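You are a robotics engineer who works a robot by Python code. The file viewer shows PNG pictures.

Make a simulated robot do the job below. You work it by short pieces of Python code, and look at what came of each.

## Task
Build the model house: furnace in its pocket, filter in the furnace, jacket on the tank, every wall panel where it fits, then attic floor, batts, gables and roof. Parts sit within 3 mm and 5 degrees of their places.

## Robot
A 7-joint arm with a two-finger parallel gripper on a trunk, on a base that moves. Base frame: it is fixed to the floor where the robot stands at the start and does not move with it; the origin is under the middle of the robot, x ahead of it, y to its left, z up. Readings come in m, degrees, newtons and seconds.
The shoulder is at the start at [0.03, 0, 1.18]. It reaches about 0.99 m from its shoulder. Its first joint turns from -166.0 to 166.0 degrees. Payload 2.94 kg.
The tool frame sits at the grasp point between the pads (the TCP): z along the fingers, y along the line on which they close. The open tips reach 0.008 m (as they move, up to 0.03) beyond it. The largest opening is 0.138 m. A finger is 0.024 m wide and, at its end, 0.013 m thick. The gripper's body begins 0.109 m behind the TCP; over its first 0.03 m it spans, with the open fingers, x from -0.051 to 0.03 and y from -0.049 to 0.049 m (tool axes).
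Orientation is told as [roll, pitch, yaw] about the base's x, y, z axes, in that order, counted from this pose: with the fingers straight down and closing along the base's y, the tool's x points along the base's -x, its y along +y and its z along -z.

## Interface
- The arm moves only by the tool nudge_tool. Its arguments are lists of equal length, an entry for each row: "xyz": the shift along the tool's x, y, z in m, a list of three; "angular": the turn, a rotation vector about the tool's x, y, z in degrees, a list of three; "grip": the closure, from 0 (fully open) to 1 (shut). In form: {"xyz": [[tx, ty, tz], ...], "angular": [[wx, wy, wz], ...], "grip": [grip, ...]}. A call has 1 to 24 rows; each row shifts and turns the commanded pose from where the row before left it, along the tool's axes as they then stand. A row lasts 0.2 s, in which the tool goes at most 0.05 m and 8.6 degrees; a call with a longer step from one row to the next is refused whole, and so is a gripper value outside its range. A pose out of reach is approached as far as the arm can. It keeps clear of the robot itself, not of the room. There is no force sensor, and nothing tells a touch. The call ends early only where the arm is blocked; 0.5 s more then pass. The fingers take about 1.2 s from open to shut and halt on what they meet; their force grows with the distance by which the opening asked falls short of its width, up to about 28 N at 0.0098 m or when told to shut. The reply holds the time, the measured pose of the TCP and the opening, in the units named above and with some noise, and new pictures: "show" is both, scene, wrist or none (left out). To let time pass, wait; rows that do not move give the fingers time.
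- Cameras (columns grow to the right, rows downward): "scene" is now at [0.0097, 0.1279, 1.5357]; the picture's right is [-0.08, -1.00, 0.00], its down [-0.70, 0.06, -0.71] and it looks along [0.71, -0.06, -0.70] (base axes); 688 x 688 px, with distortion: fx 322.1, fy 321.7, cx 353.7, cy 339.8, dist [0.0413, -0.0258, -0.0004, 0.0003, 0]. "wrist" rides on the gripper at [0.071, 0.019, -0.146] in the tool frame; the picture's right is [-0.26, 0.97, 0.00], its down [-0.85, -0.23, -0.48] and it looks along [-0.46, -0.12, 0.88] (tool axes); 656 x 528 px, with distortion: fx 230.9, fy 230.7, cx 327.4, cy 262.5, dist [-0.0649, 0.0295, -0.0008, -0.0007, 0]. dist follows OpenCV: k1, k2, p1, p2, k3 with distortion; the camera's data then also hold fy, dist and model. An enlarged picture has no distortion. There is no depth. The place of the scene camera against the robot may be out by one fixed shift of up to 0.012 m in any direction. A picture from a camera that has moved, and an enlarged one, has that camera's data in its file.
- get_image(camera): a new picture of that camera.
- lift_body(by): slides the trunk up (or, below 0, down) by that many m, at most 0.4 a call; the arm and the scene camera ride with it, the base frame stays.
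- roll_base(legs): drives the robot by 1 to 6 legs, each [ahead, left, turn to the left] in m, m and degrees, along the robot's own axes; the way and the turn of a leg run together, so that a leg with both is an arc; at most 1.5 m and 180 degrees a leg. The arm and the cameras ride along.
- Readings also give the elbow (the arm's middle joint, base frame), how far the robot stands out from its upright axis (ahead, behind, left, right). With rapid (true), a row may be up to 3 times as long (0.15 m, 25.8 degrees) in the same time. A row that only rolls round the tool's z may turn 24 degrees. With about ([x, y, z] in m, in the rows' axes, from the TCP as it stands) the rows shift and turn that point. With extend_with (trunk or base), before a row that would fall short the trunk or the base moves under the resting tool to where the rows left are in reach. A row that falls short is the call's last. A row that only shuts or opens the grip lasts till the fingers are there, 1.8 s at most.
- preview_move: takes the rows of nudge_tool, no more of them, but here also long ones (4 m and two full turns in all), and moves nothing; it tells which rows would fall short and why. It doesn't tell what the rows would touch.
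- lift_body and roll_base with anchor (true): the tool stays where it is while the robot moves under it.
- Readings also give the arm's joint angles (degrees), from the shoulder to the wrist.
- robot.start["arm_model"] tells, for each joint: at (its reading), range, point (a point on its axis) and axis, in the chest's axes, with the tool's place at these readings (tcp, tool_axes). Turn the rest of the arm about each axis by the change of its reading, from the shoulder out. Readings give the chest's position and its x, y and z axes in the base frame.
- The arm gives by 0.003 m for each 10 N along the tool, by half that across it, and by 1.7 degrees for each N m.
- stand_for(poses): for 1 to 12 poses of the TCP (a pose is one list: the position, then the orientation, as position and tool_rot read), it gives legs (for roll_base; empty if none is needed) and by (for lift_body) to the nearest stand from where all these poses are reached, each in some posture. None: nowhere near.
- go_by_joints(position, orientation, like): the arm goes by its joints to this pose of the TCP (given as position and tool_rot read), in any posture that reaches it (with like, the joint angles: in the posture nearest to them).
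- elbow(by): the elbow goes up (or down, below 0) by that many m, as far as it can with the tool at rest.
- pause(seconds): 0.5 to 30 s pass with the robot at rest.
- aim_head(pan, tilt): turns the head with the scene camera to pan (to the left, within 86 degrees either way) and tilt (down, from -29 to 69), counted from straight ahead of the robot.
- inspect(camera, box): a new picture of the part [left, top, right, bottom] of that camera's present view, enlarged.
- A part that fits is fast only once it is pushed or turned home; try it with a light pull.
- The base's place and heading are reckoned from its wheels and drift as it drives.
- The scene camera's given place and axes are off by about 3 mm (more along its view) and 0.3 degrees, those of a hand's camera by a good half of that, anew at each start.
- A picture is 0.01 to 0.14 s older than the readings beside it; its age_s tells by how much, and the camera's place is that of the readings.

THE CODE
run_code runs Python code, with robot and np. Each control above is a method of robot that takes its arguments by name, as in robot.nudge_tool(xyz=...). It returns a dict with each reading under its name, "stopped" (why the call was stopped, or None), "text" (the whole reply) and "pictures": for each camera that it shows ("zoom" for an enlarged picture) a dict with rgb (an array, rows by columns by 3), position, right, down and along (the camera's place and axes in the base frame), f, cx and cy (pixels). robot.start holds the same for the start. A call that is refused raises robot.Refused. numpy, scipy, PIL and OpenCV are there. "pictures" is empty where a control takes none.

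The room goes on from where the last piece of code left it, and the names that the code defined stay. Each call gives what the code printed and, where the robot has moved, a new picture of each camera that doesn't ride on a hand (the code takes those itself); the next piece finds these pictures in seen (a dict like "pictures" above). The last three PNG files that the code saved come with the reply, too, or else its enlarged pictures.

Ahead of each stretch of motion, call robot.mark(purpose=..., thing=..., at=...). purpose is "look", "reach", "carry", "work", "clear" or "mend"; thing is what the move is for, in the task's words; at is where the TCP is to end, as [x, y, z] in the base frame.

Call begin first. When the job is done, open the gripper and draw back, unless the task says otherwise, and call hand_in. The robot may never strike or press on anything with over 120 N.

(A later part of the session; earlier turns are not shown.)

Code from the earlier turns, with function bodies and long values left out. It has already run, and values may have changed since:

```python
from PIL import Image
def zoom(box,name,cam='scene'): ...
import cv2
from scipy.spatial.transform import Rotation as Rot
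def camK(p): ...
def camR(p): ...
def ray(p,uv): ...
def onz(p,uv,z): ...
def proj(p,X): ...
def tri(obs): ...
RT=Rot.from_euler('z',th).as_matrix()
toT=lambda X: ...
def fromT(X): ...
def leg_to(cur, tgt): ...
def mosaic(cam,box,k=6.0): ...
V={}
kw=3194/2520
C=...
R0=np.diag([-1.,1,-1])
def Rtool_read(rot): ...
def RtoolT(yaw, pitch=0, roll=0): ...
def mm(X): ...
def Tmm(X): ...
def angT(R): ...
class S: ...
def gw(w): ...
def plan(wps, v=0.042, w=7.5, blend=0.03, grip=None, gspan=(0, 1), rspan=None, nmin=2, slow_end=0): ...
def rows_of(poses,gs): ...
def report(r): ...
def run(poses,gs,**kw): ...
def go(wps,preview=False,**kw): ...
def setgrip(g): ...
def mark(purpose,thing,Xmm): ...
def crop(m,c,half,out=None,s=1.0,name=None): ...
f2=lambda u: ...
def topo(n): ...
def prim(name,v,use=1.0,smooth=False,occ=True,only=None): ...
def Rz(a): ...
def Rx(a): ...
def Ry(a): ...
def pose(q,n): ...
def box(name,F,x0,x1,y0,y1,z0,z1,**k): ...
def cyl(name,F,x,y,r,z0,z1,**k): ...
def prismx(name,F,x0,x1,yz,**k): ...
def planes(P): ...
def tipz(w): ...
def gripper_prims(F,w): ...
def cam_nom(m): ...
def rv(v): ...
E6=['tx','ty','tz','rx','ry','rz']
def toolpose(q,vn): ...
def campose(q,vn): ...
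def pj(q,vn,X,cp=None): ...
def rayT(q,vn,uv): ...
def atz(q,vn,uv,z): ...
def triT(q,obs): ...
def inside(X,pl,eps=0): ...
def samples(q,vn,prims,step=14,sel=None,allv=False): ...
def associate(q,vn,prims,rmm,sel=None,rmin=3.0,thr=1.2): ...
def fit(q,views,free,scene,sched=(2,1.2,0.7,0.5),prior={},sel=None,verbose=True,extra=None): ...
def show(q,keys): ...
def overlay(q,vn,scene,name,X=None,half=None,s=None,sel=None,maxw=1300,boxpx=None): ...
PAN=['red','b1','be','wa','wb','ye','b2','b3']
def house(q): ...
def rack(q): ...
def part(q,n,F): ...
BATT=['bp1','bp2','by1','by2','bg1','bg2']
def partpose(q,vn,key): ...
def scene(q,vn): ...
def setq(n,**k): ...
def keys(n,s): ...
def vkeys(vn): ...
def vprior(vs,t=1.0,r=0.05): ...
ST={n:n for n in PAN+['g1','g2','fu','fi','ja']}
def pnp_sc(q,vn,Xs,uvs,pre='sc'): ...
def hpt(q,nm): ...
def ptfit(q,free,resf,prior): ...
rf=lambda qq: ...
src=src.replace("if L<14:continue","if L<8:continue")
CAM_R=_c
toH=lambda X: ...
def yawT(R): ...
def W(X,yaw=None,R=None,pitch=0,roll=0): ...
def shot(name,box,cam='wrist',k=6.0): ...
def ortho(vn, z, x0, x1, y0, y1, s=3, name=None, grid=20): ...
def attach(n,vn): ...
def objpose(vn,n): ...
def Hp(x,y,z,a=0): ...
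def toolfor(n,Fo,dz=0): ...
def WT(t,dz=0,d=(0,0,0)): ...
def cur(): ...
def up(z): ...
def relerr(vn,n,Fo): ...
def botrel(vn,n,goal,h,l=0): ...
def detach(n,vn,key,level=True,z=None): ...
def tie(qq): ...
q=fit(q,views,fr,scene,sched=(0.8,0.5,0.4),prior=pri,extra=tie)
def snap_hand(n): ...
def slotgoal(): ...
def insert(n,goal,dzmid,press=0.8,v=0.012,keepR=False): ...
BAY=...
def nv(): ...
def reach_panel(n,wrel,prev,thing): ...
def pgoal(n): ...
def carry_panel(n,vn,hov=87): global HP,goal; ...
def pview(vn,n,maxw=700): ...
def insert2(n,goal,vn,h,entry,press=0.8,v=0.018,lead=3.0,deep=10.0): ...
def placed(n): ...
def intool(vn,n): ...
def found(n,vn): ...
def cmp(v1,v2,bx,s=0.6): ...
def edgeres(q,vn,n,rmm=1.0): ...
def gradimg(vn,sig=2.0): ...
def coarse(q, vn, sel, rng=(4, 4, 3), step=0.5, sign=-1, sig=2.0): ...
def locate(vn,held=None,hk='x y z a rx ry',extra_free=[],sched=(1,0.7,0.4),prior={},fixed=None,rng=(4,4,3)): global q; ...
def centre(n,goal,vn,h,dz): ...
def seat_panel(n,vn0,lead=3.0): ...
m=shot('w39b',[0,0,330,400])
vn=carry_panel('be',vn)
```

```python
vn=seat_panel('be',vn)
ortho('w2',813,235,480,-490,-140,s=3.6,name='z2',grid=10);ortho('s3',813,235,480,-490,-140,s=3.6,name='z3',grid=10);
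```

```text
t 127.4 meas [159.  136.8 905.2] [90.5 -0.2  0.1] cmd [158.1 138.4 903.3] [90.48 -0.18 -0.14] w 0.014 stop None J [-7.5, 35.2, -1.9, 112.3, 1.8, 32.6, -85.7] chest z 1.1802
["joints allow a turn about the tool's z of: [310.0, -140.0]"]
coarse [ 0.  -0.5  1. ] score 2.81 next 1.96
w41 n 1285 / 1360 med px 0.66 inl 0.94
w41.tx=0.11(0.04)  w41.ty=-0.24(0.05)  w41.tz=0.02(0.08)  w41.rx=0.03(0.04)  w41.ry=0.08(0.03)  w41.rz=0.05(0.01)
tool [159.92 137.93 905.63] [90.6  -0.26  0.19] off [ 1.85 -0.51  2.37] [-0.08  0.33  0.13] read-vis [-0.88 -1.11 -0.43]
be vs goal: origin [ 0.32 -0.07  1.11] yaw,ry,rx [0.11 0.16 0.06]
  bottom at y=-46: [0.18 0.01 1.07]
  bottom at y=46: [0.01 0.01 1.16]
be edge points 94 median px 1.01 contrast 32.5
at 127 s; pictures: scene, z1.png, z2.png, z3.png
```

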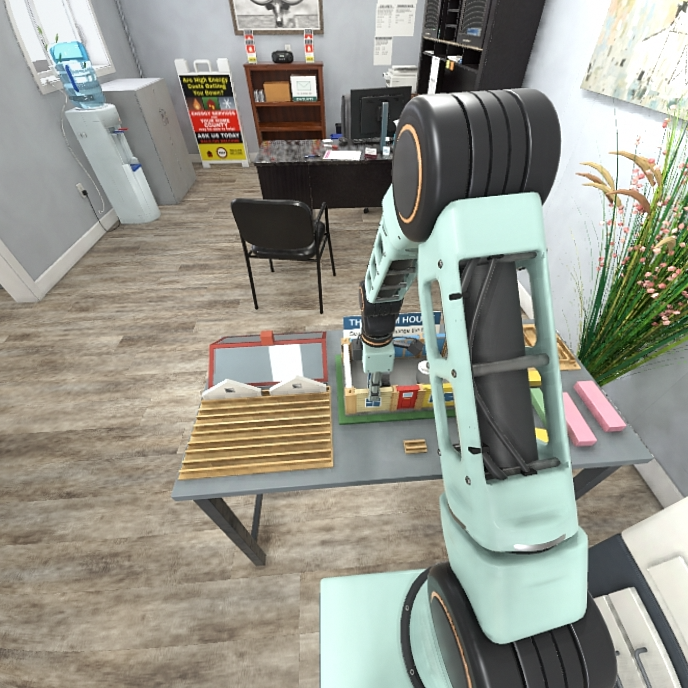

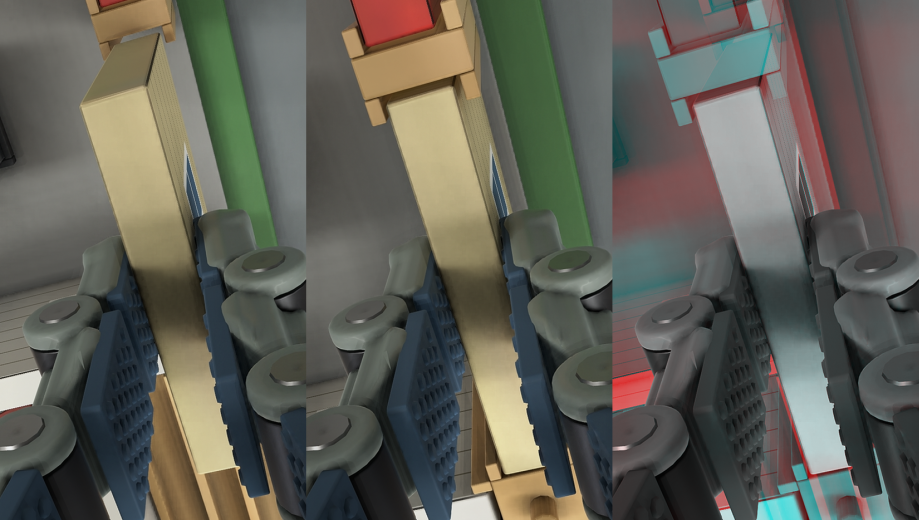

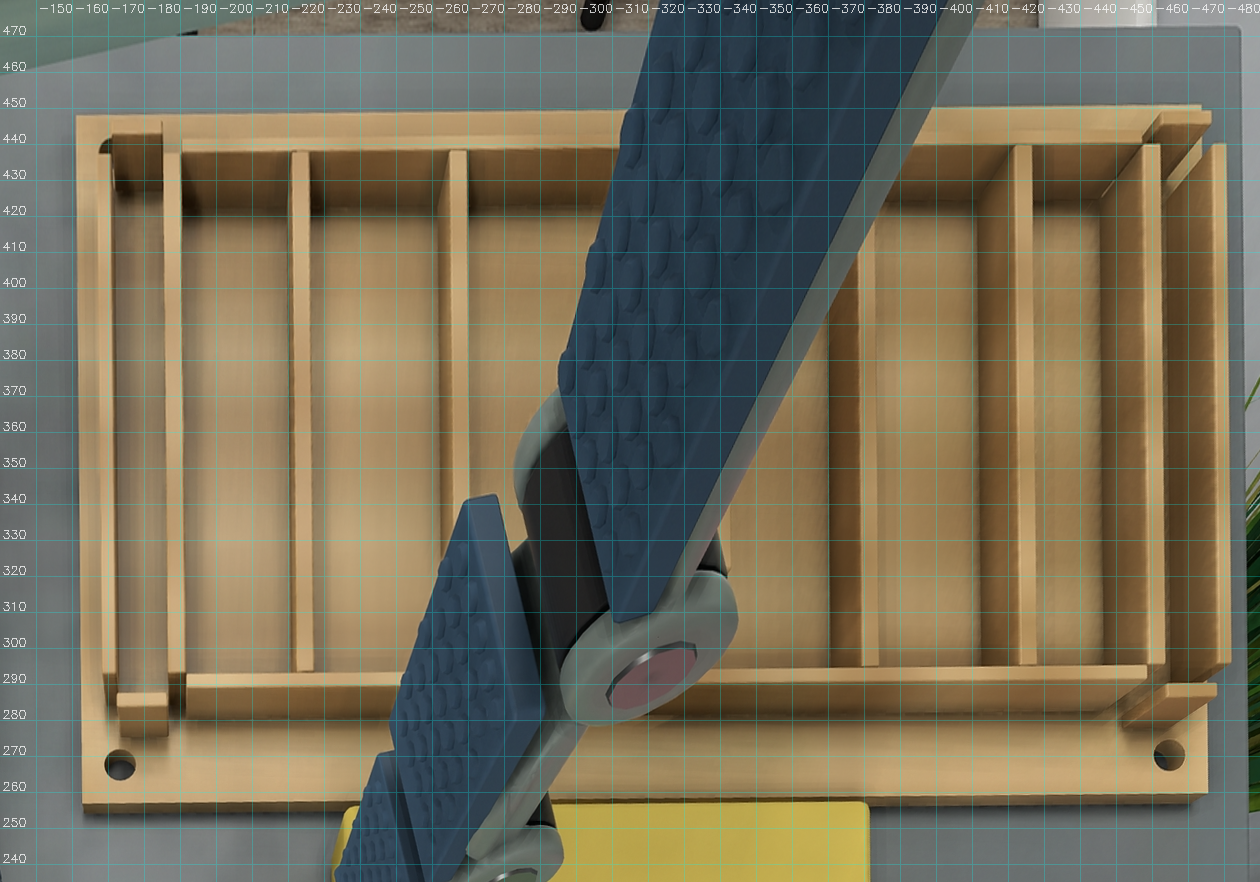

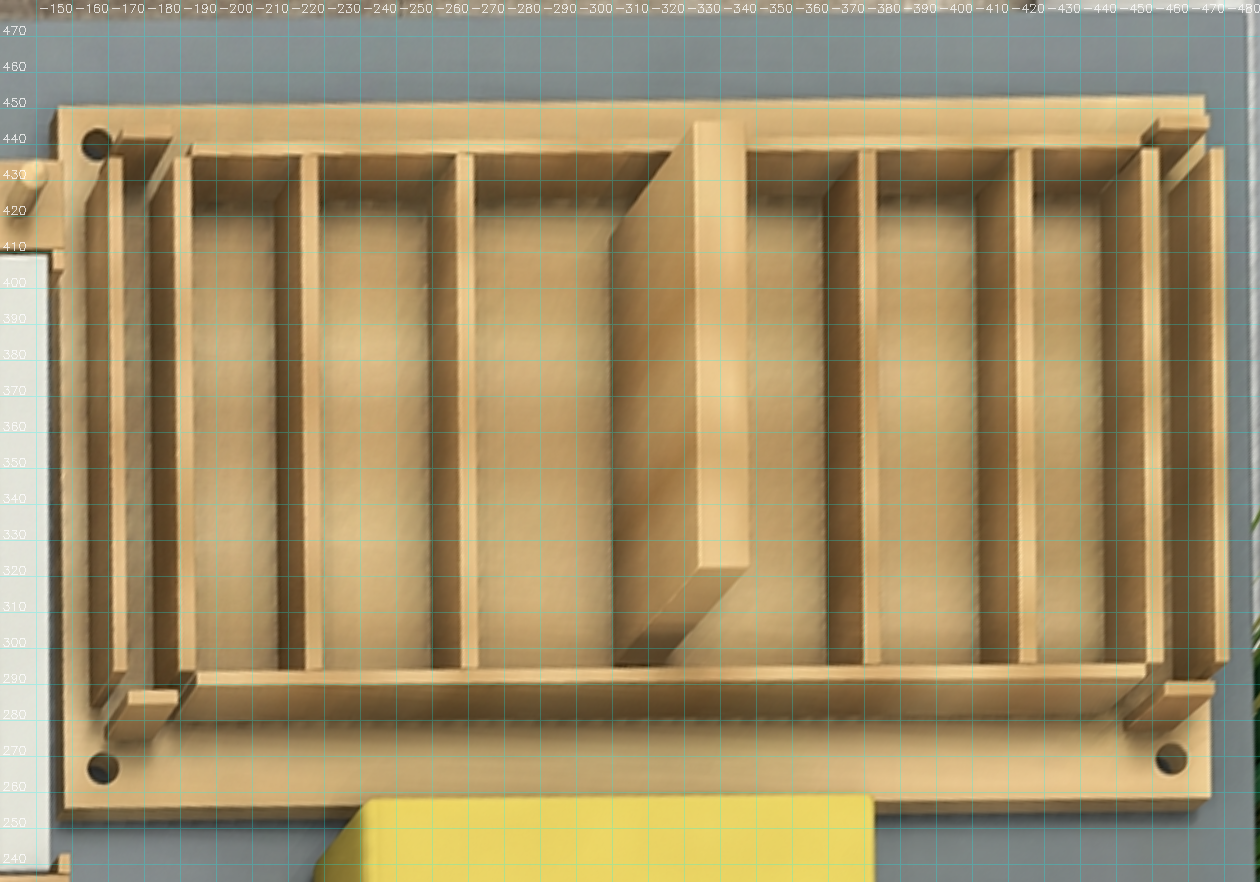

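```python
src=src.replace("def prim(name,v,use=1.0,smooth=False,occ=True,only=None): return dict(name=name,v=v,use=use,smooth=smooth,occ=occ,only=only)","def prim(name,v,use=1.0,smooth=False,occ=True,only=None,rad=0.): return dict(name=name,v=v,use=use,smooth=smooth,occ=occ,only=only,rad=rad)")
src=src.replace("            if P['only']=='nobot' and k<n: continue\n","            if P['only']=='nobot' and k<n: continue\n            if P['rad']>0 and fr[f1]==fr[f2]: continue\n")
src=src.replace("X=VV[a]*(1-t)+VV[b]*t;uv=pj(q,vn,X,cp);ok=","X=VV[a]*(1-t)+VV[b]*t;o3=np.cross(VV[b]-VV[a],X-c);o3/=np.linalg.norm(o3,axis=1)[:,None]+1e-12;o3*=np.sign((o3*(N1+N2)).sum(1))[:,None];X=X+o3*np.array([P['rad'] for P in prims])[pi][:,None];uv=pj(q,vn,X,cp);ok=")
src=src.replace("return dict(a=a[ok],","return dict(o3=o3[ok],X=X[ok],a=a[ok],")
src=src.replace("s=A[vn];VV=np.concatenate([P['v'] for P in scene(qq,vn)]);X=VV[s['a']]*(1-s['t'])+VV[s['b']]*s['t']","s=A[vn];pr_=scene(qq,vn);VV=np.concatenate([P['v'] for P in pr_]);X=VV[s['a']]*(1-s['t'])+VV[s['b']]*s['t']+s['o3']*np.array([P['rad'] for P in pr_])[s['pi']][:,None]")
src=src.replace("s=s or min(3,maxw","s=float(s) if s else min(3.,maxw")
_c=CAM_R;exec(src);CAM_R=_c;open('lib.py','w').write(src)
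def coarse(q,vn,sel,rng=(4,4,3),step=0.5,sign=-1,sig=2.0):
    pr=scene(q,vn);s=samples(q,vn,pr,step=18,sel=sel);X=s['X']
    gx,gy=gradimg(vn,sig);cp=campose(q,vn);use=np.array([P['use'] for P in pr])[s['pi']]
    D=np.stack(np.meshgrid(*[np.arange(-r,r+1e-6,step) if r else [0.] for r in rng],indexing='ij'),-1).reshape(-1,3);sc=[]
    for i in range(0,len(D),400):
        uv=pj(q,vn,X[None]+sign*D[i:i+400,None],cp).astype(np.float32)
        a=cv2.remap(gx,uv[...,0],uv[...,1],cv2.INTER_LINEAR);b=cv2.remap(gy,uv[...,0],uv[...,1],cv2.INTER_LINEAR)
        g=np.linalg.norm(a*s['n'][None,:,0:1]+b*s['n'][None,:,1:2],axis=2);sc.append((np.sqrt(np.minimum(g,25))*use).sum(1)/use.sum())
    sc=np.concatenate(sc);j=sc.argmax();far=np.linalg.norm((D-D[j])[:,:2],axis=1)>1.6
    print('coarse',D[j],'score',sc[j].round(2),'next',sc[far].max().round(2) if far.any() else None);return D[j]
def attic(q,F):
    g=lambda k:q['A.'+k];o=[box('at.pl',F,-g('hx'),g('hx'),-g('hy'),g('hy'),-g('t'),0)];h=g('h');L=g('L')
    o.append(box('at.beam',F,-g('bl'),g('bl'),-g('bw'),g('bw'),0,g('bh')))
    for s in(-1,1):
        for k,t in(('j1','jt'),('j2','jt'),('r1','rt'),('r2','rt')): o.append(box('at.j',F,-L,L,s*g(k)-g(t)/2,s*g(k)+g(t)/2,0,h))
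        o.append(box('at.rim',F,*sorted([s*L,s*(L+g('mt'))]),-g('ml'),g('ml'),0,h))
        for e in(-1,1):
            o.append(box('at.stop',F,*sorted([e*g('sx'),e*(g('sx')+g('st'))]),*sorted([s*g('s0'),s*g('s1')]),0,h))
            o.append(cyl('at.hole',F,e*g('ox'),s*g('oy'),g('or'),-1,0.01,only='top',occ=False))
    return o
_part0=part
def part(q,n,F):
    if n in BATT:
        r=q['B.r'];w=q['B.w'+n[1]]/2-r;l=q['B.l']/2-r
        return [box(n,F,-l,l,-w,w,-q['B.h']+r,-r,rad=r)]
    if n=='fh':
        o=[box('fh',F,-q['fh.hx'],q['fh.hx'],-q['fh.hy'],q['fh.hy'],-4,0)]
        for s in(-1,1):o.append(box('fh.r',F,*sorted([s*q['fh.g'],s*(q['fh.g']+q['fh.t'])]),-q['fh.l'],q['fh.l'],0,q['fh.h']))
        return o
    return _part0(q,n,F)
q['zt']=800.6
setq('A',hx=99.5,hy=161.5,t=4,h=14,L=71,bl=60,bw=7,bh=33,j1=55.6,j2=98.5,r1=133.2,r2=151.9,jt=4.5,rt=4,mt=3.5,ml=131,sx=77,st=3.5,s0=135.5,s1=149.5,ox=87.5,oy=150);q['A.or']=4.4
setq('at',x=360.5,y=-321.5,z=804.6,a=0.55)
setq('B',l=140,h=26,r=2.5,wp=44,wy=36,wg=28)
for n,x,y,a in[('bp1',103,-356,-1.5),('bp2',135,-447,0.5),('bg1',120.5,-301.5,0.5),('bg2',4.5,-79.5,90.3),('by1',70.5,-199.5,74.5),('by2',231,-302,90.5)]: setq(n,x=x,y=y,z=826.6,a=a)
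setq('fh',x=58,y=45.4,z=804.6,a=0.55,hx=15,hy=25,g=5.2,t=5,l=23,h=8)
NEW={n:n for n in BATT+['at','fh']};ST.update(NEW)
for v in V: V[v]['state'].update(NEW)
V['s3']['mask']=[[(0,755),(240,1044),(0,1044)]]
overlay(q,'s3',scene,'z1',boxpx=(0,60,1200,1020),maxw=1200);overlay(q,'w2',scene,'z2',boxpx=(0,100,2300,2150),maxw=1300)
```

```text
z1 s3 origin 0 60 scale 1.0
z2 w2 origin 0 100 scale 0.565
at 127 s; pictures: z1.png, z2.png
```

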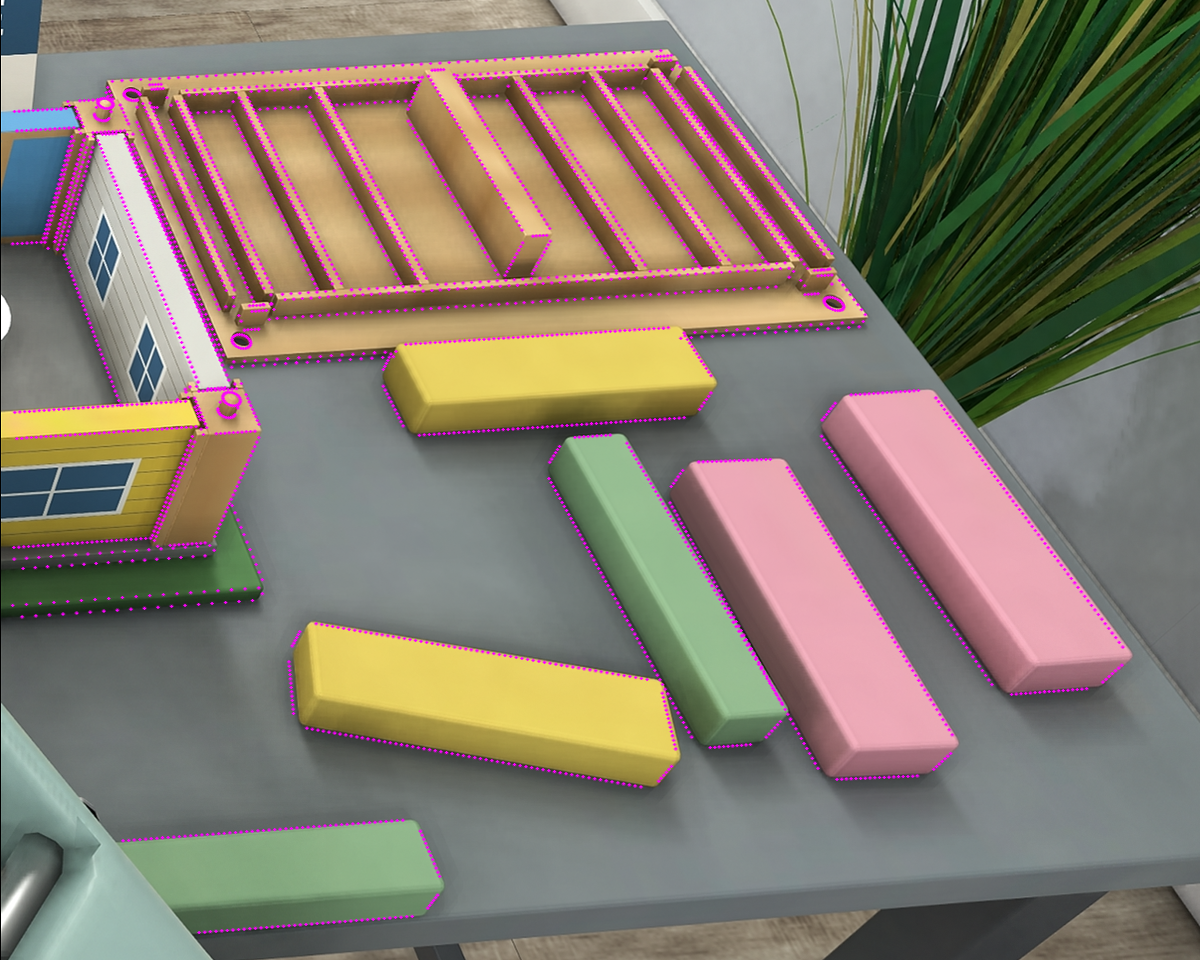

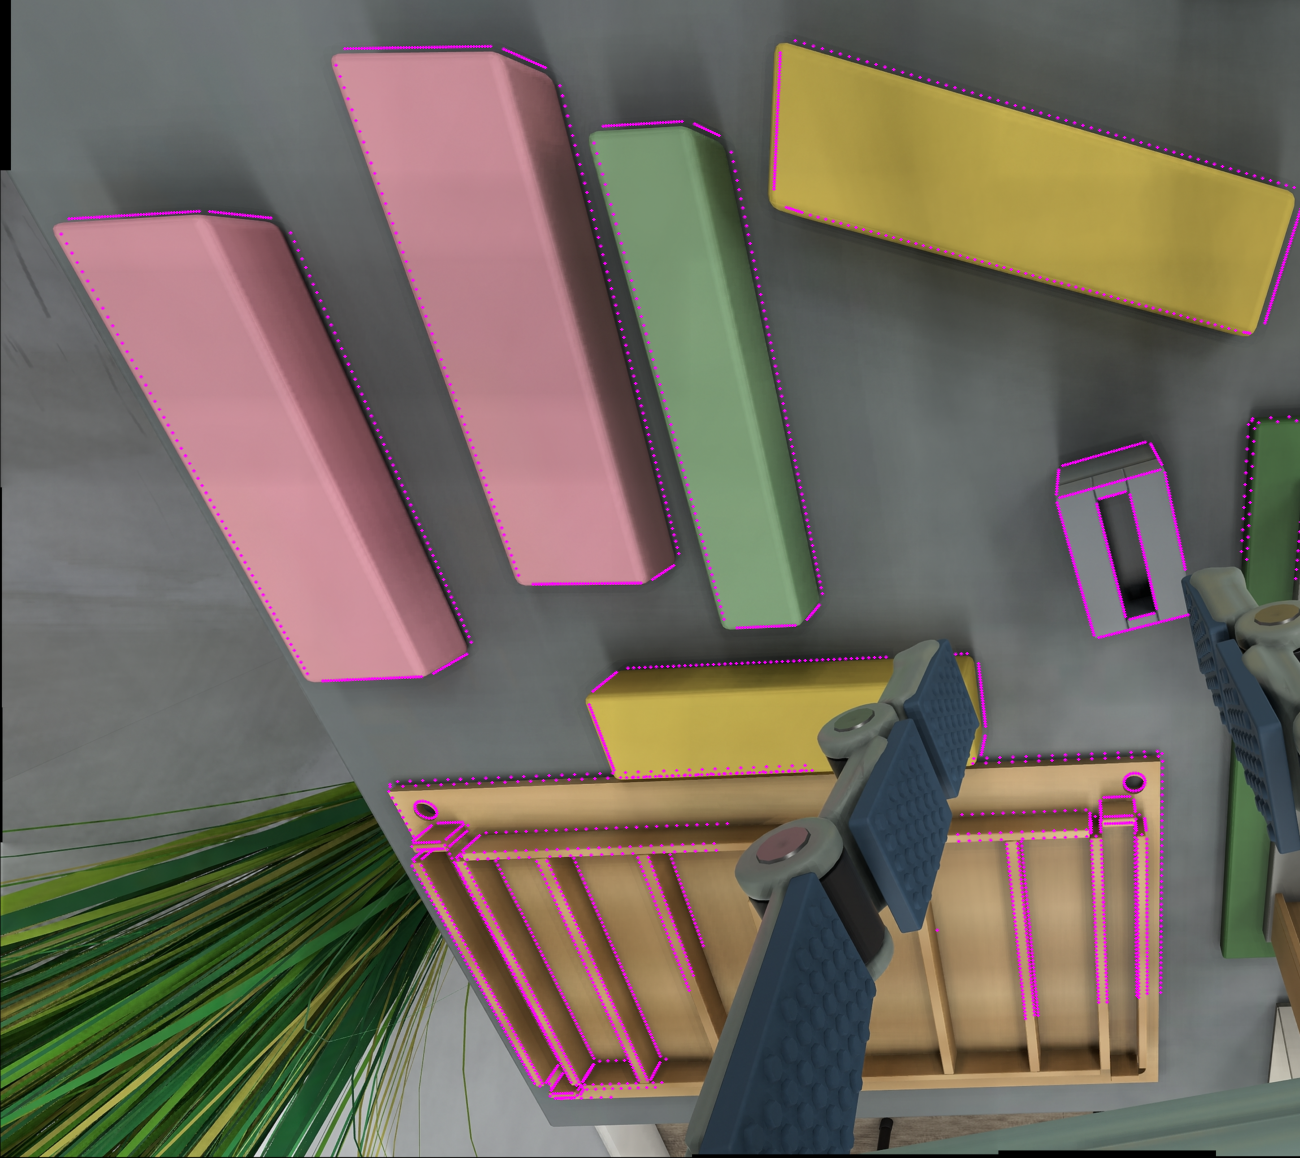

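```python
views=['s3','w1','w2','w4','w31','w32','w10','w14','w34']
sel=lambda n:n.split('.')[0] in BATT+['at','fh']
fr0=sum([keys(n,'x y a') for n in BATT],[])+keys('at','x y a')+keys('fh','x y a')
q=fit(q,views,fr0,scene,sched=(2,1.2),sel=sel,verbose=False)
fr=fr0+[n+'.z' for n in BATT]+['at.z','fh.z']+keys('A','hx hy t h L bl bw bh j1 j2 r1 r2 jt rt mt ml sx st s0 s1 ox oy or')+keys('B','l h r wp wy wg')+keys('fh','hx hy g t l h')+vkeys('s3')
def tie(qq): return [(qq[n+'.z']-qq['B.h']-800.5)*10 for n in BATT]+[(qq['at.z']-qq['A.t']-800.5)*5]
sel2=lambda n:sel(n) or n[0]=='H'
q=fit(q,views,fr,scene,sched=(1.2,0.8,0.5,0.4),sel=sel2,extra=tie,prior=vprior(['s3'],0.5,0.04));show(q,fr)
overlay(q,'w4',scene,'z1',boxpx=(0,900,2300,2250),maxw=1400)
```

```text
s3 n 1328 / 1368 med px 0.25 inl 0.84
w1 n 1641 / 1652 med px 0.27 inl 0.94
w2 n 3177 / 3235 med px 0.38 inl 0.92
w4 n 1119 / 1272 med px 0.85 inl 0.76
w31 n 2216 / 2283 med px 0.32 inl 0.91
w32 n 1764 / 1789 med px 0.4 inl 0.95
w10 n 780 / 782 med px 0.43 inl 0.98
w14 n 788 / 816 med px 0.65 inl 0.99
w34 n 1285 / 1333 med px 0.39 inl 0.94
bp1.x=103.80(0.05)  bp1.y=-357.28(0.11)  bp1.a=-1.64(0.06)  bp2.x=135.57(0.07)  bp2.y=-448.63(0.18)  bp2.a=0.54(0.08)  by1.x=71.08(0.03)  by1.y=-201.38(0.06)  by1.a=74.47(0.03)  by2.x=231.96(0.06)  by2.y=-303.53(0.11)  by2.a=90.52(0.05)  bg1.x=121.39(0.06)  bg1.y=-302.79(0.10)  bg1.a=0.13(0.06)  bg2.x=4.46(0.05)  bg2.y=-80.33(0.08)  bg2.a=90.41(0.05)  at.x=361.61(0.07)  at.y=-321.89(0.05)  at.a=0.53(0.01)  fh.x=58.14(0.03)  fh.y=45.42(0.09)  fh.a=0.58(0.09)  bp1.z=826.21(0.19)  bp2.z=826.47(0.20)  by1.z=826.53(0.15)  by2.z=826.29(0.17)  bg1.z=826.45(0.20)  bg2.z=826.59(0.19)  at.z=805.23(0.08)  fh.z=804.29(0.14)  A.hx=100.01(0.08)  A.hy=161.70(0.07)  A.t=5.34(0.18)  A.h=12.68(0.05)  A.L=71.15(0.06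)  A.bl=59.87(0.10)  A.bw=6.86(0.06)  A.bh=31.62(0.09)  A.j1=55.52(0.04)  A.j2=98.53(0.04)  A.r1=133.55(0.05)  A.r2=151.60(0.06)  A.jt=4.62(0.05)  A.rt=4.61(0.06)  A.mt=3.69(0.06)  A.ml=130.89(0.14)  A.sx=76.19(0.11)  A.st=3.64(0.14)  A.s0=136.13(0.14)  A.s1=149.89(0.13)  A.ox=87.60(0.09)  A.oy=150.03(0.08)  A.or=4.43(0.05)  B.l=139.82(0.08)  B.h=26.01(0.19)  B.r=3.18(0.19)  B.wp=45.41(0.13)  B.wy=36.34(0.06)  B.wg=28.32(0.09)  fh.hx=15.91(0.04)  fh.hy=25.86(0.07)  fh.g=4.94(0.05)  fh.t=4.92(0.07)  fh.l=23.80(0.10)  fh.h=9.99(0.19)  s3.tx=0.11(0.32)  s3.ty=0.01(0.32)  s3.tz=0.10(0.38)  s3.rx=-0.00(0.02)  s3.ry=0.01(0.02)  s3.rz=-0.00(0.02)
z1 w4 origin 0 900 scale 0.609
at 127 s; pictures: z1.png
```

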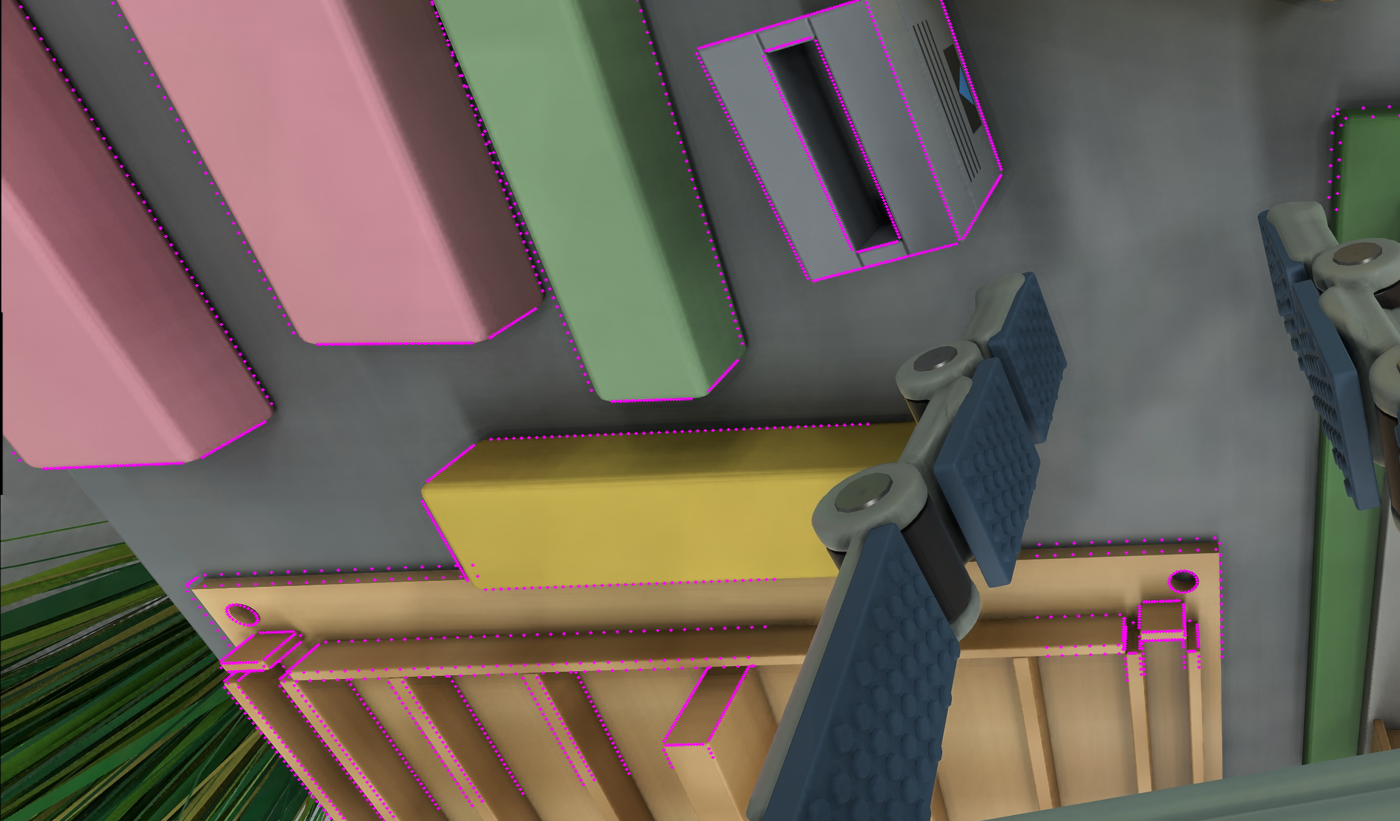

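```python
for e in E6:q['w4.'+e]=q['w3.'+e]
q=fit(q,views,fr,scene,sched=(0.7,0.4),sel=sel2,extra=tie,prior=vprior(['s3'],0.5,0.04),verbose=False);show(q,keys('at','x y z a')+keys('A','hx hy t h L bl bw bh j1 j2 r1 r2 jt rt mt ml sx st s0 s1 ox oy or')+keys('B','l h r wp wy wg'))
for n in('signTL','signTR'):print(n,triT(q,[('s1',C[n][0]),('w1',np.array(C[n][1])*kw)]))
print('sign foot',atz(q,'s1',(1602,217),800.5),atz(q,'s1',(1085,246),800.5))
print('chimney',triT(q,[('s2',(538,157)),('w39b',(0,0))]) if False else '')
def reachdist(X,yaw,pitch):
    R=RT.T@RtoolT(yaw,pitch);wr=np.array(X)-272*R[:,2];sh=Tmm(np.array(S.last['chest position'])+0.03*np.array(S.last['chest axes'][0]));return np.linalg.norm(wr-sh).round(0),wr.round(0),sh.round(0)
print(reachdist([354,-322,842],0.5,-25),reachdist([135.6,-448.6,850],0.5,0),reachdist([135.6,-448.6,960],0.5,0),reachdist([227,506,892],90,0))
def prev(wps):
    r=robot.preview_move(**rows_of(wps,[S.g]*len(wps)));print(r['text'])
prev([W([160,138,975],90.5),W([330,-322,930],0.5,pitch=-25),W([354,-322,842],0.5,pitch=-25),W([354,-322,985],0.5,pitch=-25),W([240,47,985],0.5,pitch=-25),W([240,47,940],0.5,pitch=-25),W([240,47,1000],0.5,pitch=-25),W([135.6,-448.6,940],0.5),W([135.6,-448.6,850],0.5)])
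# fingertip in the scene view
Rt,pt=toolpose(q,'w2');w=55.6
def fing(q,vn):
    zt=tipz(w);return [box('f',(Rt,pt),-12,12,w/2,w/2+13,zt-35,zt),box('f',(Rt,pt),-12,12,-w/2-13,-w/2,zt-35,zt)]
overlay(q,'s2',fing,'z1',X=pt+[0,0,-15],half=(130,110),s=4.)
```

```text
at.x=361.63(0.07)  at.y=-321.91(0.05)  at.z=805.18(0.08)  at.a=0.52(0.01)  A.hx=100.03(0.08)  A.hy=161.71(0.07)  A.t=5.37(0.18)  A.h=12.71(0.05)  A.L=71.16(0.06)  A.bl=59.90(0.10)  A.bw=6.84(0.06)  A.bh=31.64(0.09)  A.j1=55.51(0.04)  A.j2=98.53(0.04)  A.r1=133.56(0.05)  A.r2=151.63(0.06)  A.jt=4.62(0.05)  A.rt=4.59(0.06)  A.mt=3.68(0.06)  A.ml=130.91(0.14)  A.sx=76.22(0.11)  A.st=3.61(0.13)  A.s0=136.11(0.14)  A.s1=149.90(0.13)  A.ox=87.62(0.08)  A.oy=150.02(0.08)  A.or=4.43(0.05)  B.l=139.94(0.08)  B.h=25.84(0.18)  B.r=3.15(0.18)  B.wp=45.60(0.13)  B.wy=36.38(0.05)  B.wg=28.31(0.08)
signTL (array([441.4983, 198.036 , 894.7054]), [0.2, 0.2])
signTR (array([ 438.4056, -100.5344,  899.2658]), [0.32, 0.32])
sign foot [ 408.7144 -103.0631  800.5   ] [406.5941 174.7957 800.5   ]
chimney 
(np.float64(675.0), array([ 239., -322., 1089.]), array([-290.,   87., 1180.])) (np.float64(687.0), array([ 136., -449., 1122.]), array([-290.,   87., 1180.])) (np.float64(686.0), array([ 136., -449., 1232.]), array([-290.,   87., 1180.])) (np.float64(665.0), array([ 227.,  506., 1164.]), array([-290.,   87., 1180.]))
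every row is in reach
z1 s2 origin 1893 306 scale 4.0
at 127 s; pictures: scene, z1.png
```

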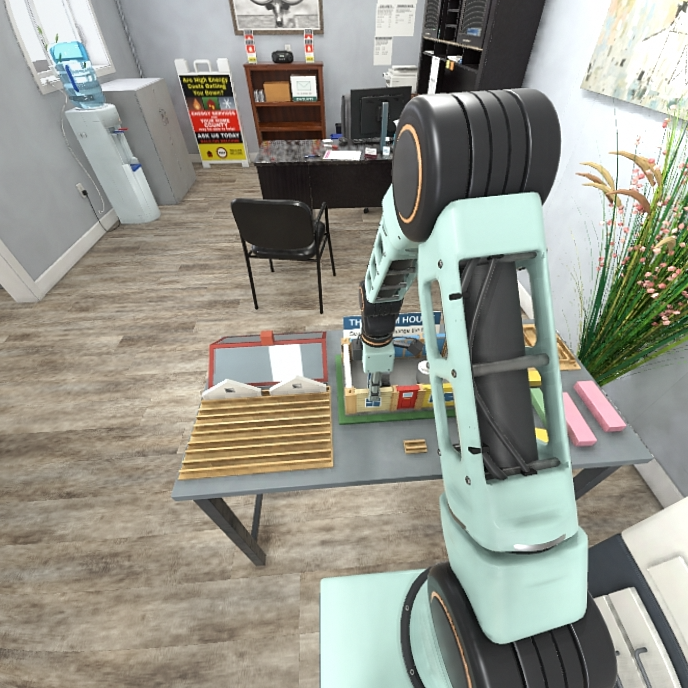

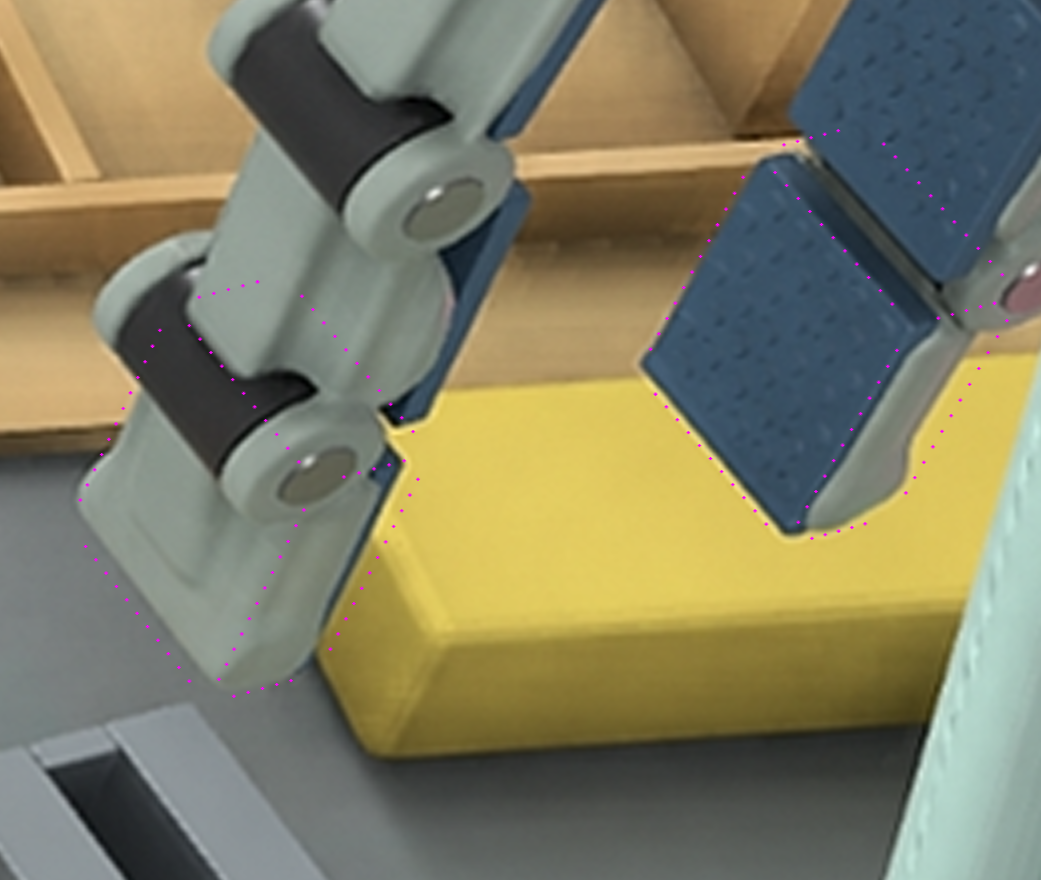

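```python
placed('be');c=cur();mark('clear','wall panel',[c[0],c[1],960]);setgrip(gw(28))
S.off=np.array([0.8,0.9,-0.8]);S.Roff=np.eye(3)
F=pose(q,'at');g=F[0]@[-7.4,0,36.8]+F[1];Rg=F[0]@Ry(-25)@R0
mark('reach','attic floor',g)
r=go([up(985),W(g+[-8,0,125],R=Rg),W(g,R=Rg)],grip=gw(36),gspan=(0.25,0.7),blend=0.04,slow_end=1)
vn=nv();shot(vn,[0,20,656,385]);locate(vn)
R,p=toolpose(q,vn);print('tool in attic frame',(F[0].T@(p-F[1])).round(2),Rot.from_matrix(Rg.T@R).as_rotvec(degrees=True))
overlay(q,vn,scene,'z1',boxpx=(0,0,4000,2300),maxw=1500)
```

```text
t 128.0 meas [159.  138.1 903.2] [90.5 -0.1 -0. ] cmd [158.1 138.4 903.3] [90.48 -0.18 -0.14] w 0.0279 stop None J [-7.5, 35.3, -1.9, 112.5, 1.8, 32.2, -85.7] chest z 1.18
["joints allow a turn about the tool's z of: [310.0, -140.0]"]
20 rows
t 132.4 meas [ 354.  -323.9  845.1] [  0.45   0.11 -24.9 ] cmd [ 353.4 -322.9  842.8] [  0.48   0.22 -25.  ] w 0.0356 stop None J [34.1, 74.3, -10.7, 48.0, 37.3, 42.8, -59.8] chest z 1.1791
["joints allow a turn about the tool's z of: [240.0, -140.0]"]
coarse [-1.  -1.5  0.5] score 2.95 next 2.43
w42 n 2105 / 2222 med px 0.63 inl 0.88
w42.tx=-0.84(0.02)  w42.ty=-1.16(0.03)  w42.tz=-0.22(0.02)  w42.rx=0.02(0.01)  w42.ry=-0.02(0.02)  w42.rz=-0.01(0.01)
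tool [ 353.67 -322.85  842.87] [  0.53   0.18 -24.79] off [0.24 0.02 0.09] [-0.06  0.21  0.03] read-vis [ 0.35 -1.09  2.23]
tool in attic frame [-7.97 -0.87 37.69] [ 0.0348  0.2123 -0.0517]
z1 w42 origin 0 0 scale 0.375
at 132 s; pictures: scene, z1.png
```

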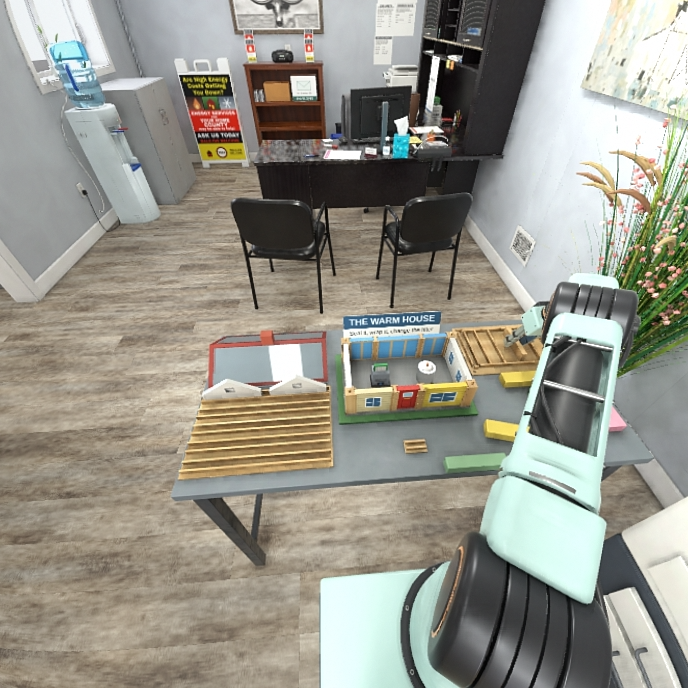

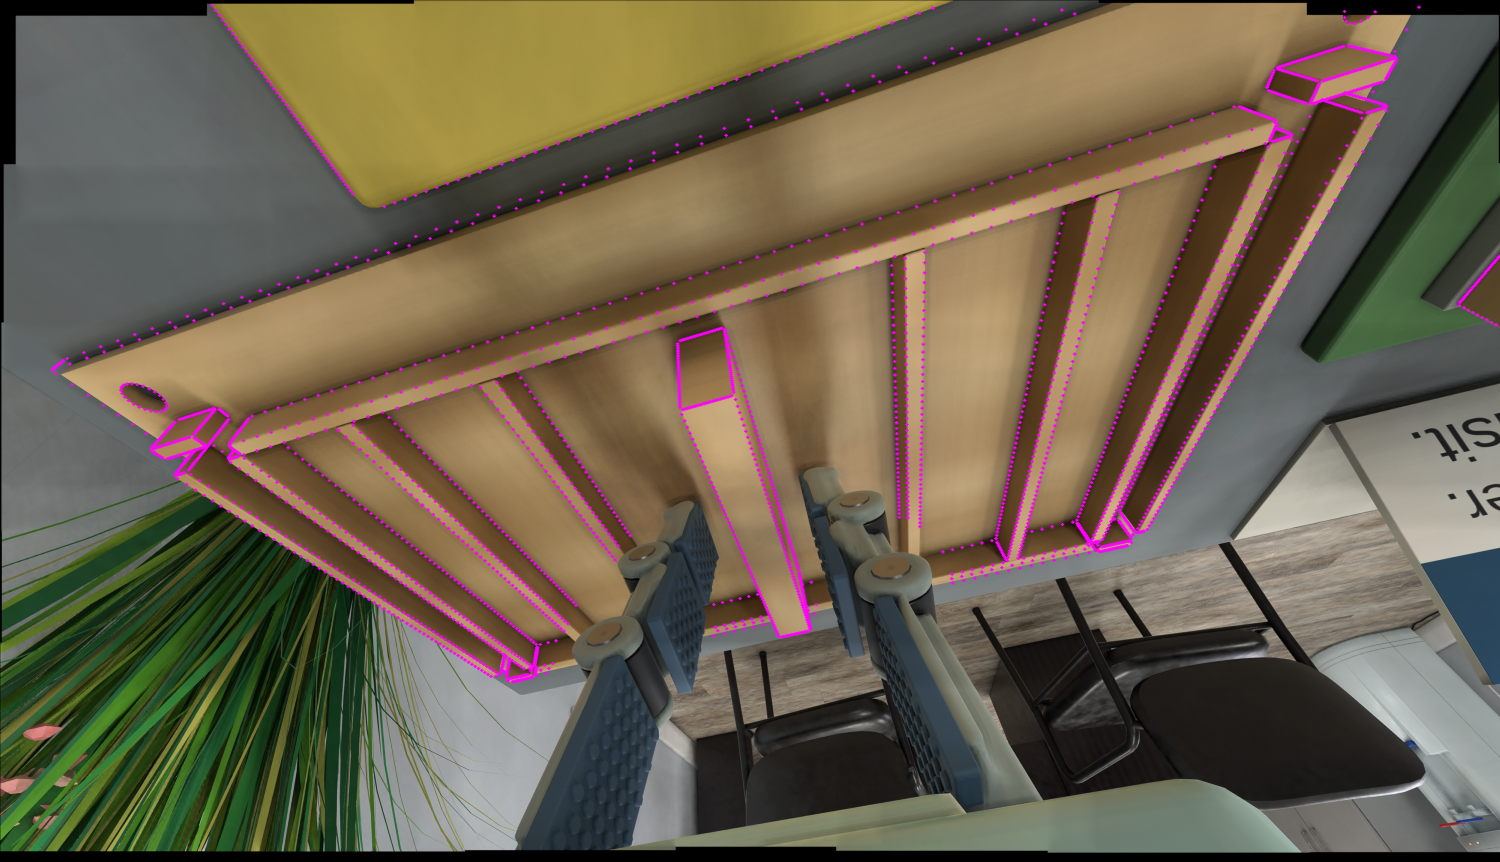

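```python
m=shot('s4',[325,310,495,430],'scene')
setq('A',hx=98.6,hy=161.2,t=4.8)
frA=keys('at','x y z a')+keys('A','hx hy t h L bl bw bh j1 j2 r1 r2 jt rt mt ml sx st s0 s1 ox oy or')+vkeys('w42')
q=fit(q,['s3','w1','w2','w4','w31','w32','w42'],frA,scene,sched=(0.7,0.5,0.35),sel=sel2,prior=vprior(['w42'],1.5,0.1),extra=lambda qq:[(qq['at.z']-qq['A.t']-800.5)*5]);show(q,frA)
q=fit(q,['s4'],vkeys('s4'),scene,sched=(1,0.6),sel=lambda n:n[0]=='H',prior=vprior(['s4'],0.5,0.04))
fp=sum([keys('p_'+n,'x y z') for n in PAN],[])+keys('fu3','x y z a')+keys('fi2','x y z a')+keys('ja2','x y z')
q=fit(q,['s4','w40','w34','w31'],fp,scene,sched=(1.5,1,0.6),prior={k:(q[k],1.5) for k in fp})
Fh=pose(q,'H')
for k in ['p_'+n for n in PAN]+['fu3','fi2','ja2']:
    X=Fh[0].T@(pose(q,k)[1]-Fh[1]);print(k,X.round(1),'goal',BAY.get(k[2:],''),'sd z',round(fit.sd[k+'.z'],2))
Image.fromarray(cv2.resize(m['rgb'],None,fx=1.3,fy=1.3,interpolation=cv2.INTER_CUBIC)).save('z1.png')
```

```text
s3 n 1345 / 1364 med px 0.22 inl 0.92
w1 n 1643 / 1653 med px 0.27 inl 0.96
w2 n 3194 / 3236 med px 0.35 inl 0.94
w4 n 1226 / 1283 med px 0.76 inl 0.84
w31 n 2250 / 2286 med px 0.27 inl 0.97
w32 n 1771 / 1790 med px 0.35 inl 0.97
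w42 n 2182 / 2227 med px 0.64 inl 0.96
at.x=361.63(0.05)  at.y=-321.86(0.04)  at.z=805.21(0.06)  at.a=0.51(0.01)  A.hx=98.53(0.05)  A.hy=160.95(0.07)  A.t=4.90(0.13)  A.h=12.72(0.03)  A.L=71.16(0.04)  A.bl=59.97(0.09)  A.bw=6.82(0.04)  A.bh=31.64(0.08)  A.j1=55.51(0.03)  A.j2=98.50(0.04)  A.r1=133.52(0.05)  A.r2=151.93(0.05)  A.jt=4.66(0.04)  A.rt=4.45(0.05)  A.mt=3.69(0.04)  A.ml=130.93(0.10)  A.sx=76.22(0.07)  A.st=3.63(0.07)  A.s0=136.14(0.10)  A.s1=149.88(0.10)  A.ox=87.62(0.07)  A.oy=149.97(0.08)  A.or=4.45(0.05)  w42.tx=-0.84(0.03)  w42.ty=-1.12(0.05)  w42.tz=-0.17(0.04)  w42.rx=0.02(0.01)  w42.ry=-0.04(0.02)  w42.rz=-0.01(0.01)
s4 n 560 / 563 med px 0.56 inl 0.93
s4 n 1525 / 1542 med px 0.34 inl 0.93
w40 n 2038 / 2078 med px 0.4 inl 0.92
w34 n 1892 / 1932 med px 0.47 inl 0.85
w31 n 3042 / 3081 med px 0.28 inl 0.95
p_red [-86.9   7.4  80.2] goal (-87.5, 7.5, 0) sd z 0.4
p_b1 [ 88.3 103.1  80. ] goal (87.5, 104, 0) sd z 0.33
p_be [-87.9  91.9  79.5] goal (-87.5, 91.5, 0) sd z 1.19
p_wa [   0.3 -150.    79.7] goal (0, -150, -90) sd z 0.35
p_wb [  0.3 149.4  80.2] goal (0, 150, -90) sd z 0.26
p_ye [-86.8 -83.4  80.1] goal (-87.5, -84, 0) sd z 0.32
p_b2 [87.1 -0.4 79.6] goal (87.5, 0, 0) sd z 0.27
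p_b3 [  87.9 -103.9   79.7] goal (87.5, -104, 0) sd z 0.43
fu3 [-0.2 61.  49.7] goal  sd z 0.21
fi2 [ 0.3 61.6 69.7] goal  sd z 0.31
ja2 [  0.2 -65.3  47.9] goal  sd z 0.18
at 132 s; pictures: z1.png
```

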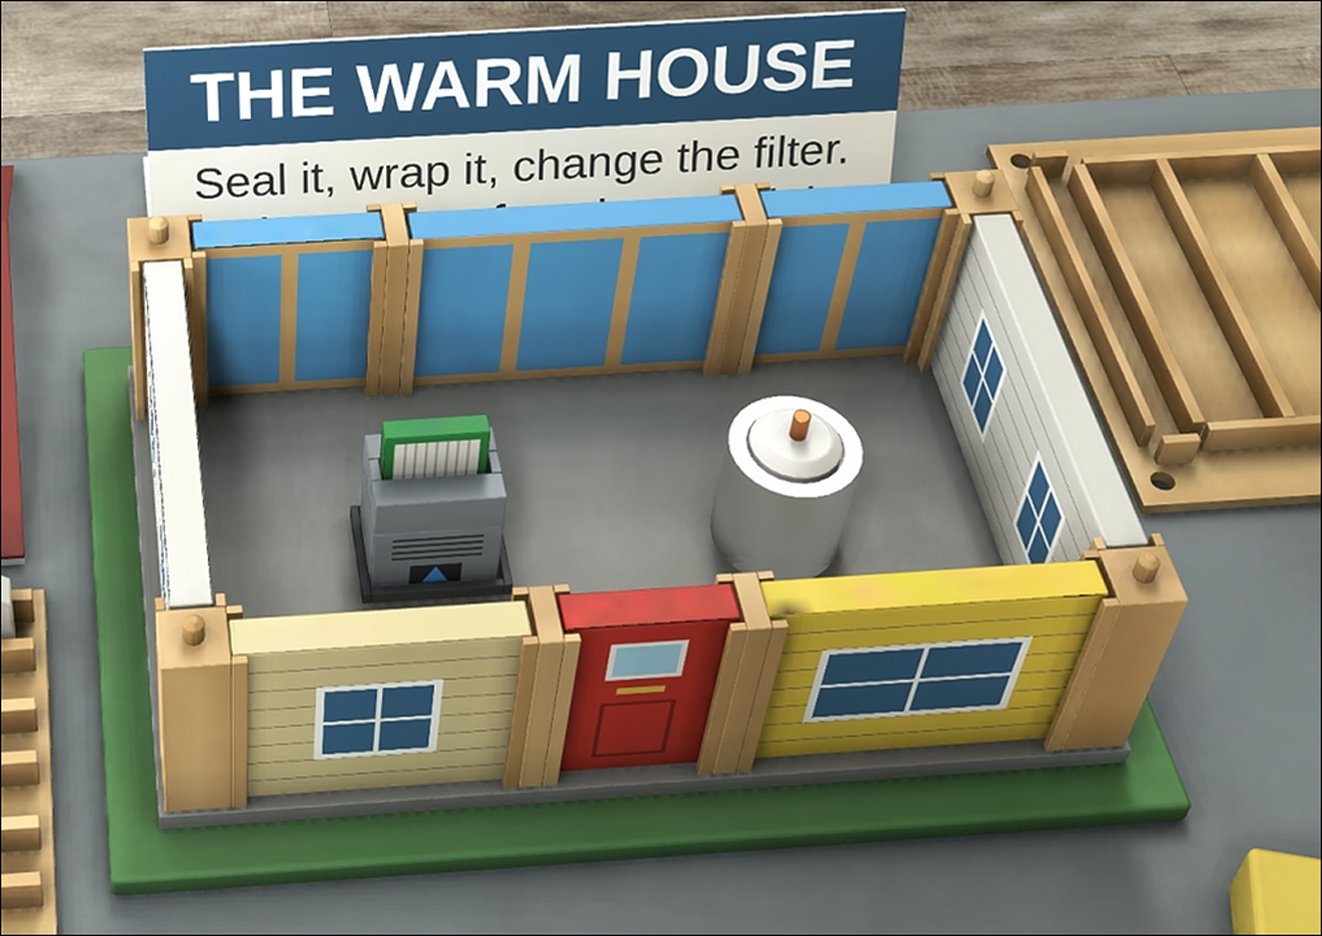

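```python
attach('at','w42');r=setgrip(1.0);assert 0.012<r['width']<0.016
q['h_at.y']=-0.1
goal=Hp(0,0,85);t=toolfor('at',goal);print(t[0],yawT(t[1]));mark('carry','attic floor',t[0])
p0=up(985);S.off=np.array([0.5,0.6,-0.8]);S.Roff=np.eye(3)
r=go([p0,W([t[0][0],t[0][1],985],R=t[1]),WT(t,16)],blend=[0.03,0.03],v=0.036,slow_end=1.5)
vn=nv();shot(vn,[0,0,656,385]);m=shot('s5',[325,310,495,430],'scene');m['pair']=vn
fixed=lambda n:n[0] in'HR' or n.startswith('fh') or n.startswith('p_') or n in PAN
locate(vn,'h_at',fixed=fixed,sched=(1.5,1,0.7,0.4));t_,a_,F=relerr(vn,'at',goal)
def holes(vn):
    F=objpose(vn,'at')[0]
    for sx in(-1,1):
        for sy in(1,-1):
            P_=np.array([sx*87.5,sy*150,-5]);print('  hole',sx,sy,(goal[0].T@(F[0]@P_+F[1]-goal[1])-P_).round(2))
holes(vn);overlay(q,vn,scene,'z1',boxpx=(0,0,4000,2400),maxw=1500);overlay(q,'s5',scene,'z2',boxpx=(0,0,1000,700),maxw=1300)
```

```text
in hand [ -8.58   0.92 -37.57] -0.05 0.03 24.8
t 133.2 meas [ 354.1 -323.6  845.3] [  0.45   0.11 -24.9 ] cmd [ 353.4 -322.9  842.8] [  0.48   0.22 -25.  ] w 0.014 stop None J [34.1, 74.2, -10.7, 48.0, 37.3, 42.8, -59.8] chest z 1.1791
["joints allow a turn about the tool's z of: [240.0, -140.0]"]
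[240.1075  47.2057 941.276 ] [  0.5543   0.1979 -24.8035]
19 rows
t 137.3 meas [240.1  45.8 958.5] [  0.45   0.11 -24.8 ] cmd [239.6  46.6 958.1] [  0.55   0.2  -24.8 ] w 0.014 stop None J [-0.9, 28.3, -8.6, 119.4, 39.7, 10.1, -43.8] chest z 1.1799
["joints allow a turn about the tool's z of: [240.0, -230.0]"]
coarse [-0.5  0.   1. ] score 2.58 next 2.29
w43 n 2648 / 2756 med px 0.65 inl 0.93
w43.tx=-0.06(0.08)  w43.ty=1.54(0.12)  w43.tz=0.37(0.27)  w43.rx=0.02(0.06)  w43.ry=0.07(0.03)  w43.rz=0.00(0.02)  h_at.x=-8.76(0.02)  h_at.y=-0.06(0.02)  h_at.z=-37.69(0.02)  h_at.a=-0.06(0.01)  h_at.rx=0.05(0.02)  h_at.ry=24.81(0.02)
tool [240.01  46.67 958.81] [  0.55   0.23 -24.77] off [0.4  0.06 0.73] [0.03 0.04 0.01] read-vis [ 0.06 -0.89 -0.31]
at vs goal: origin [-0.24 -0.47 17.34] yaw,ry,rx [0.   0.05 0.05]
  hole -1 1 [-0.25 -0.47 17.54]
  hole -1 -1 [-0.24 -0.47 17.29]
  hole 1 1 [-0.25 -0.46 17.4 ]
  hole 1 -1 [-0.24 -0.46 17.15]
z1 w43 origin 0 0 scale 0.375
z2 s5 origin 0 0 scale 1.3
at 137 s; pictures: scene, z1.png, z2.png
```

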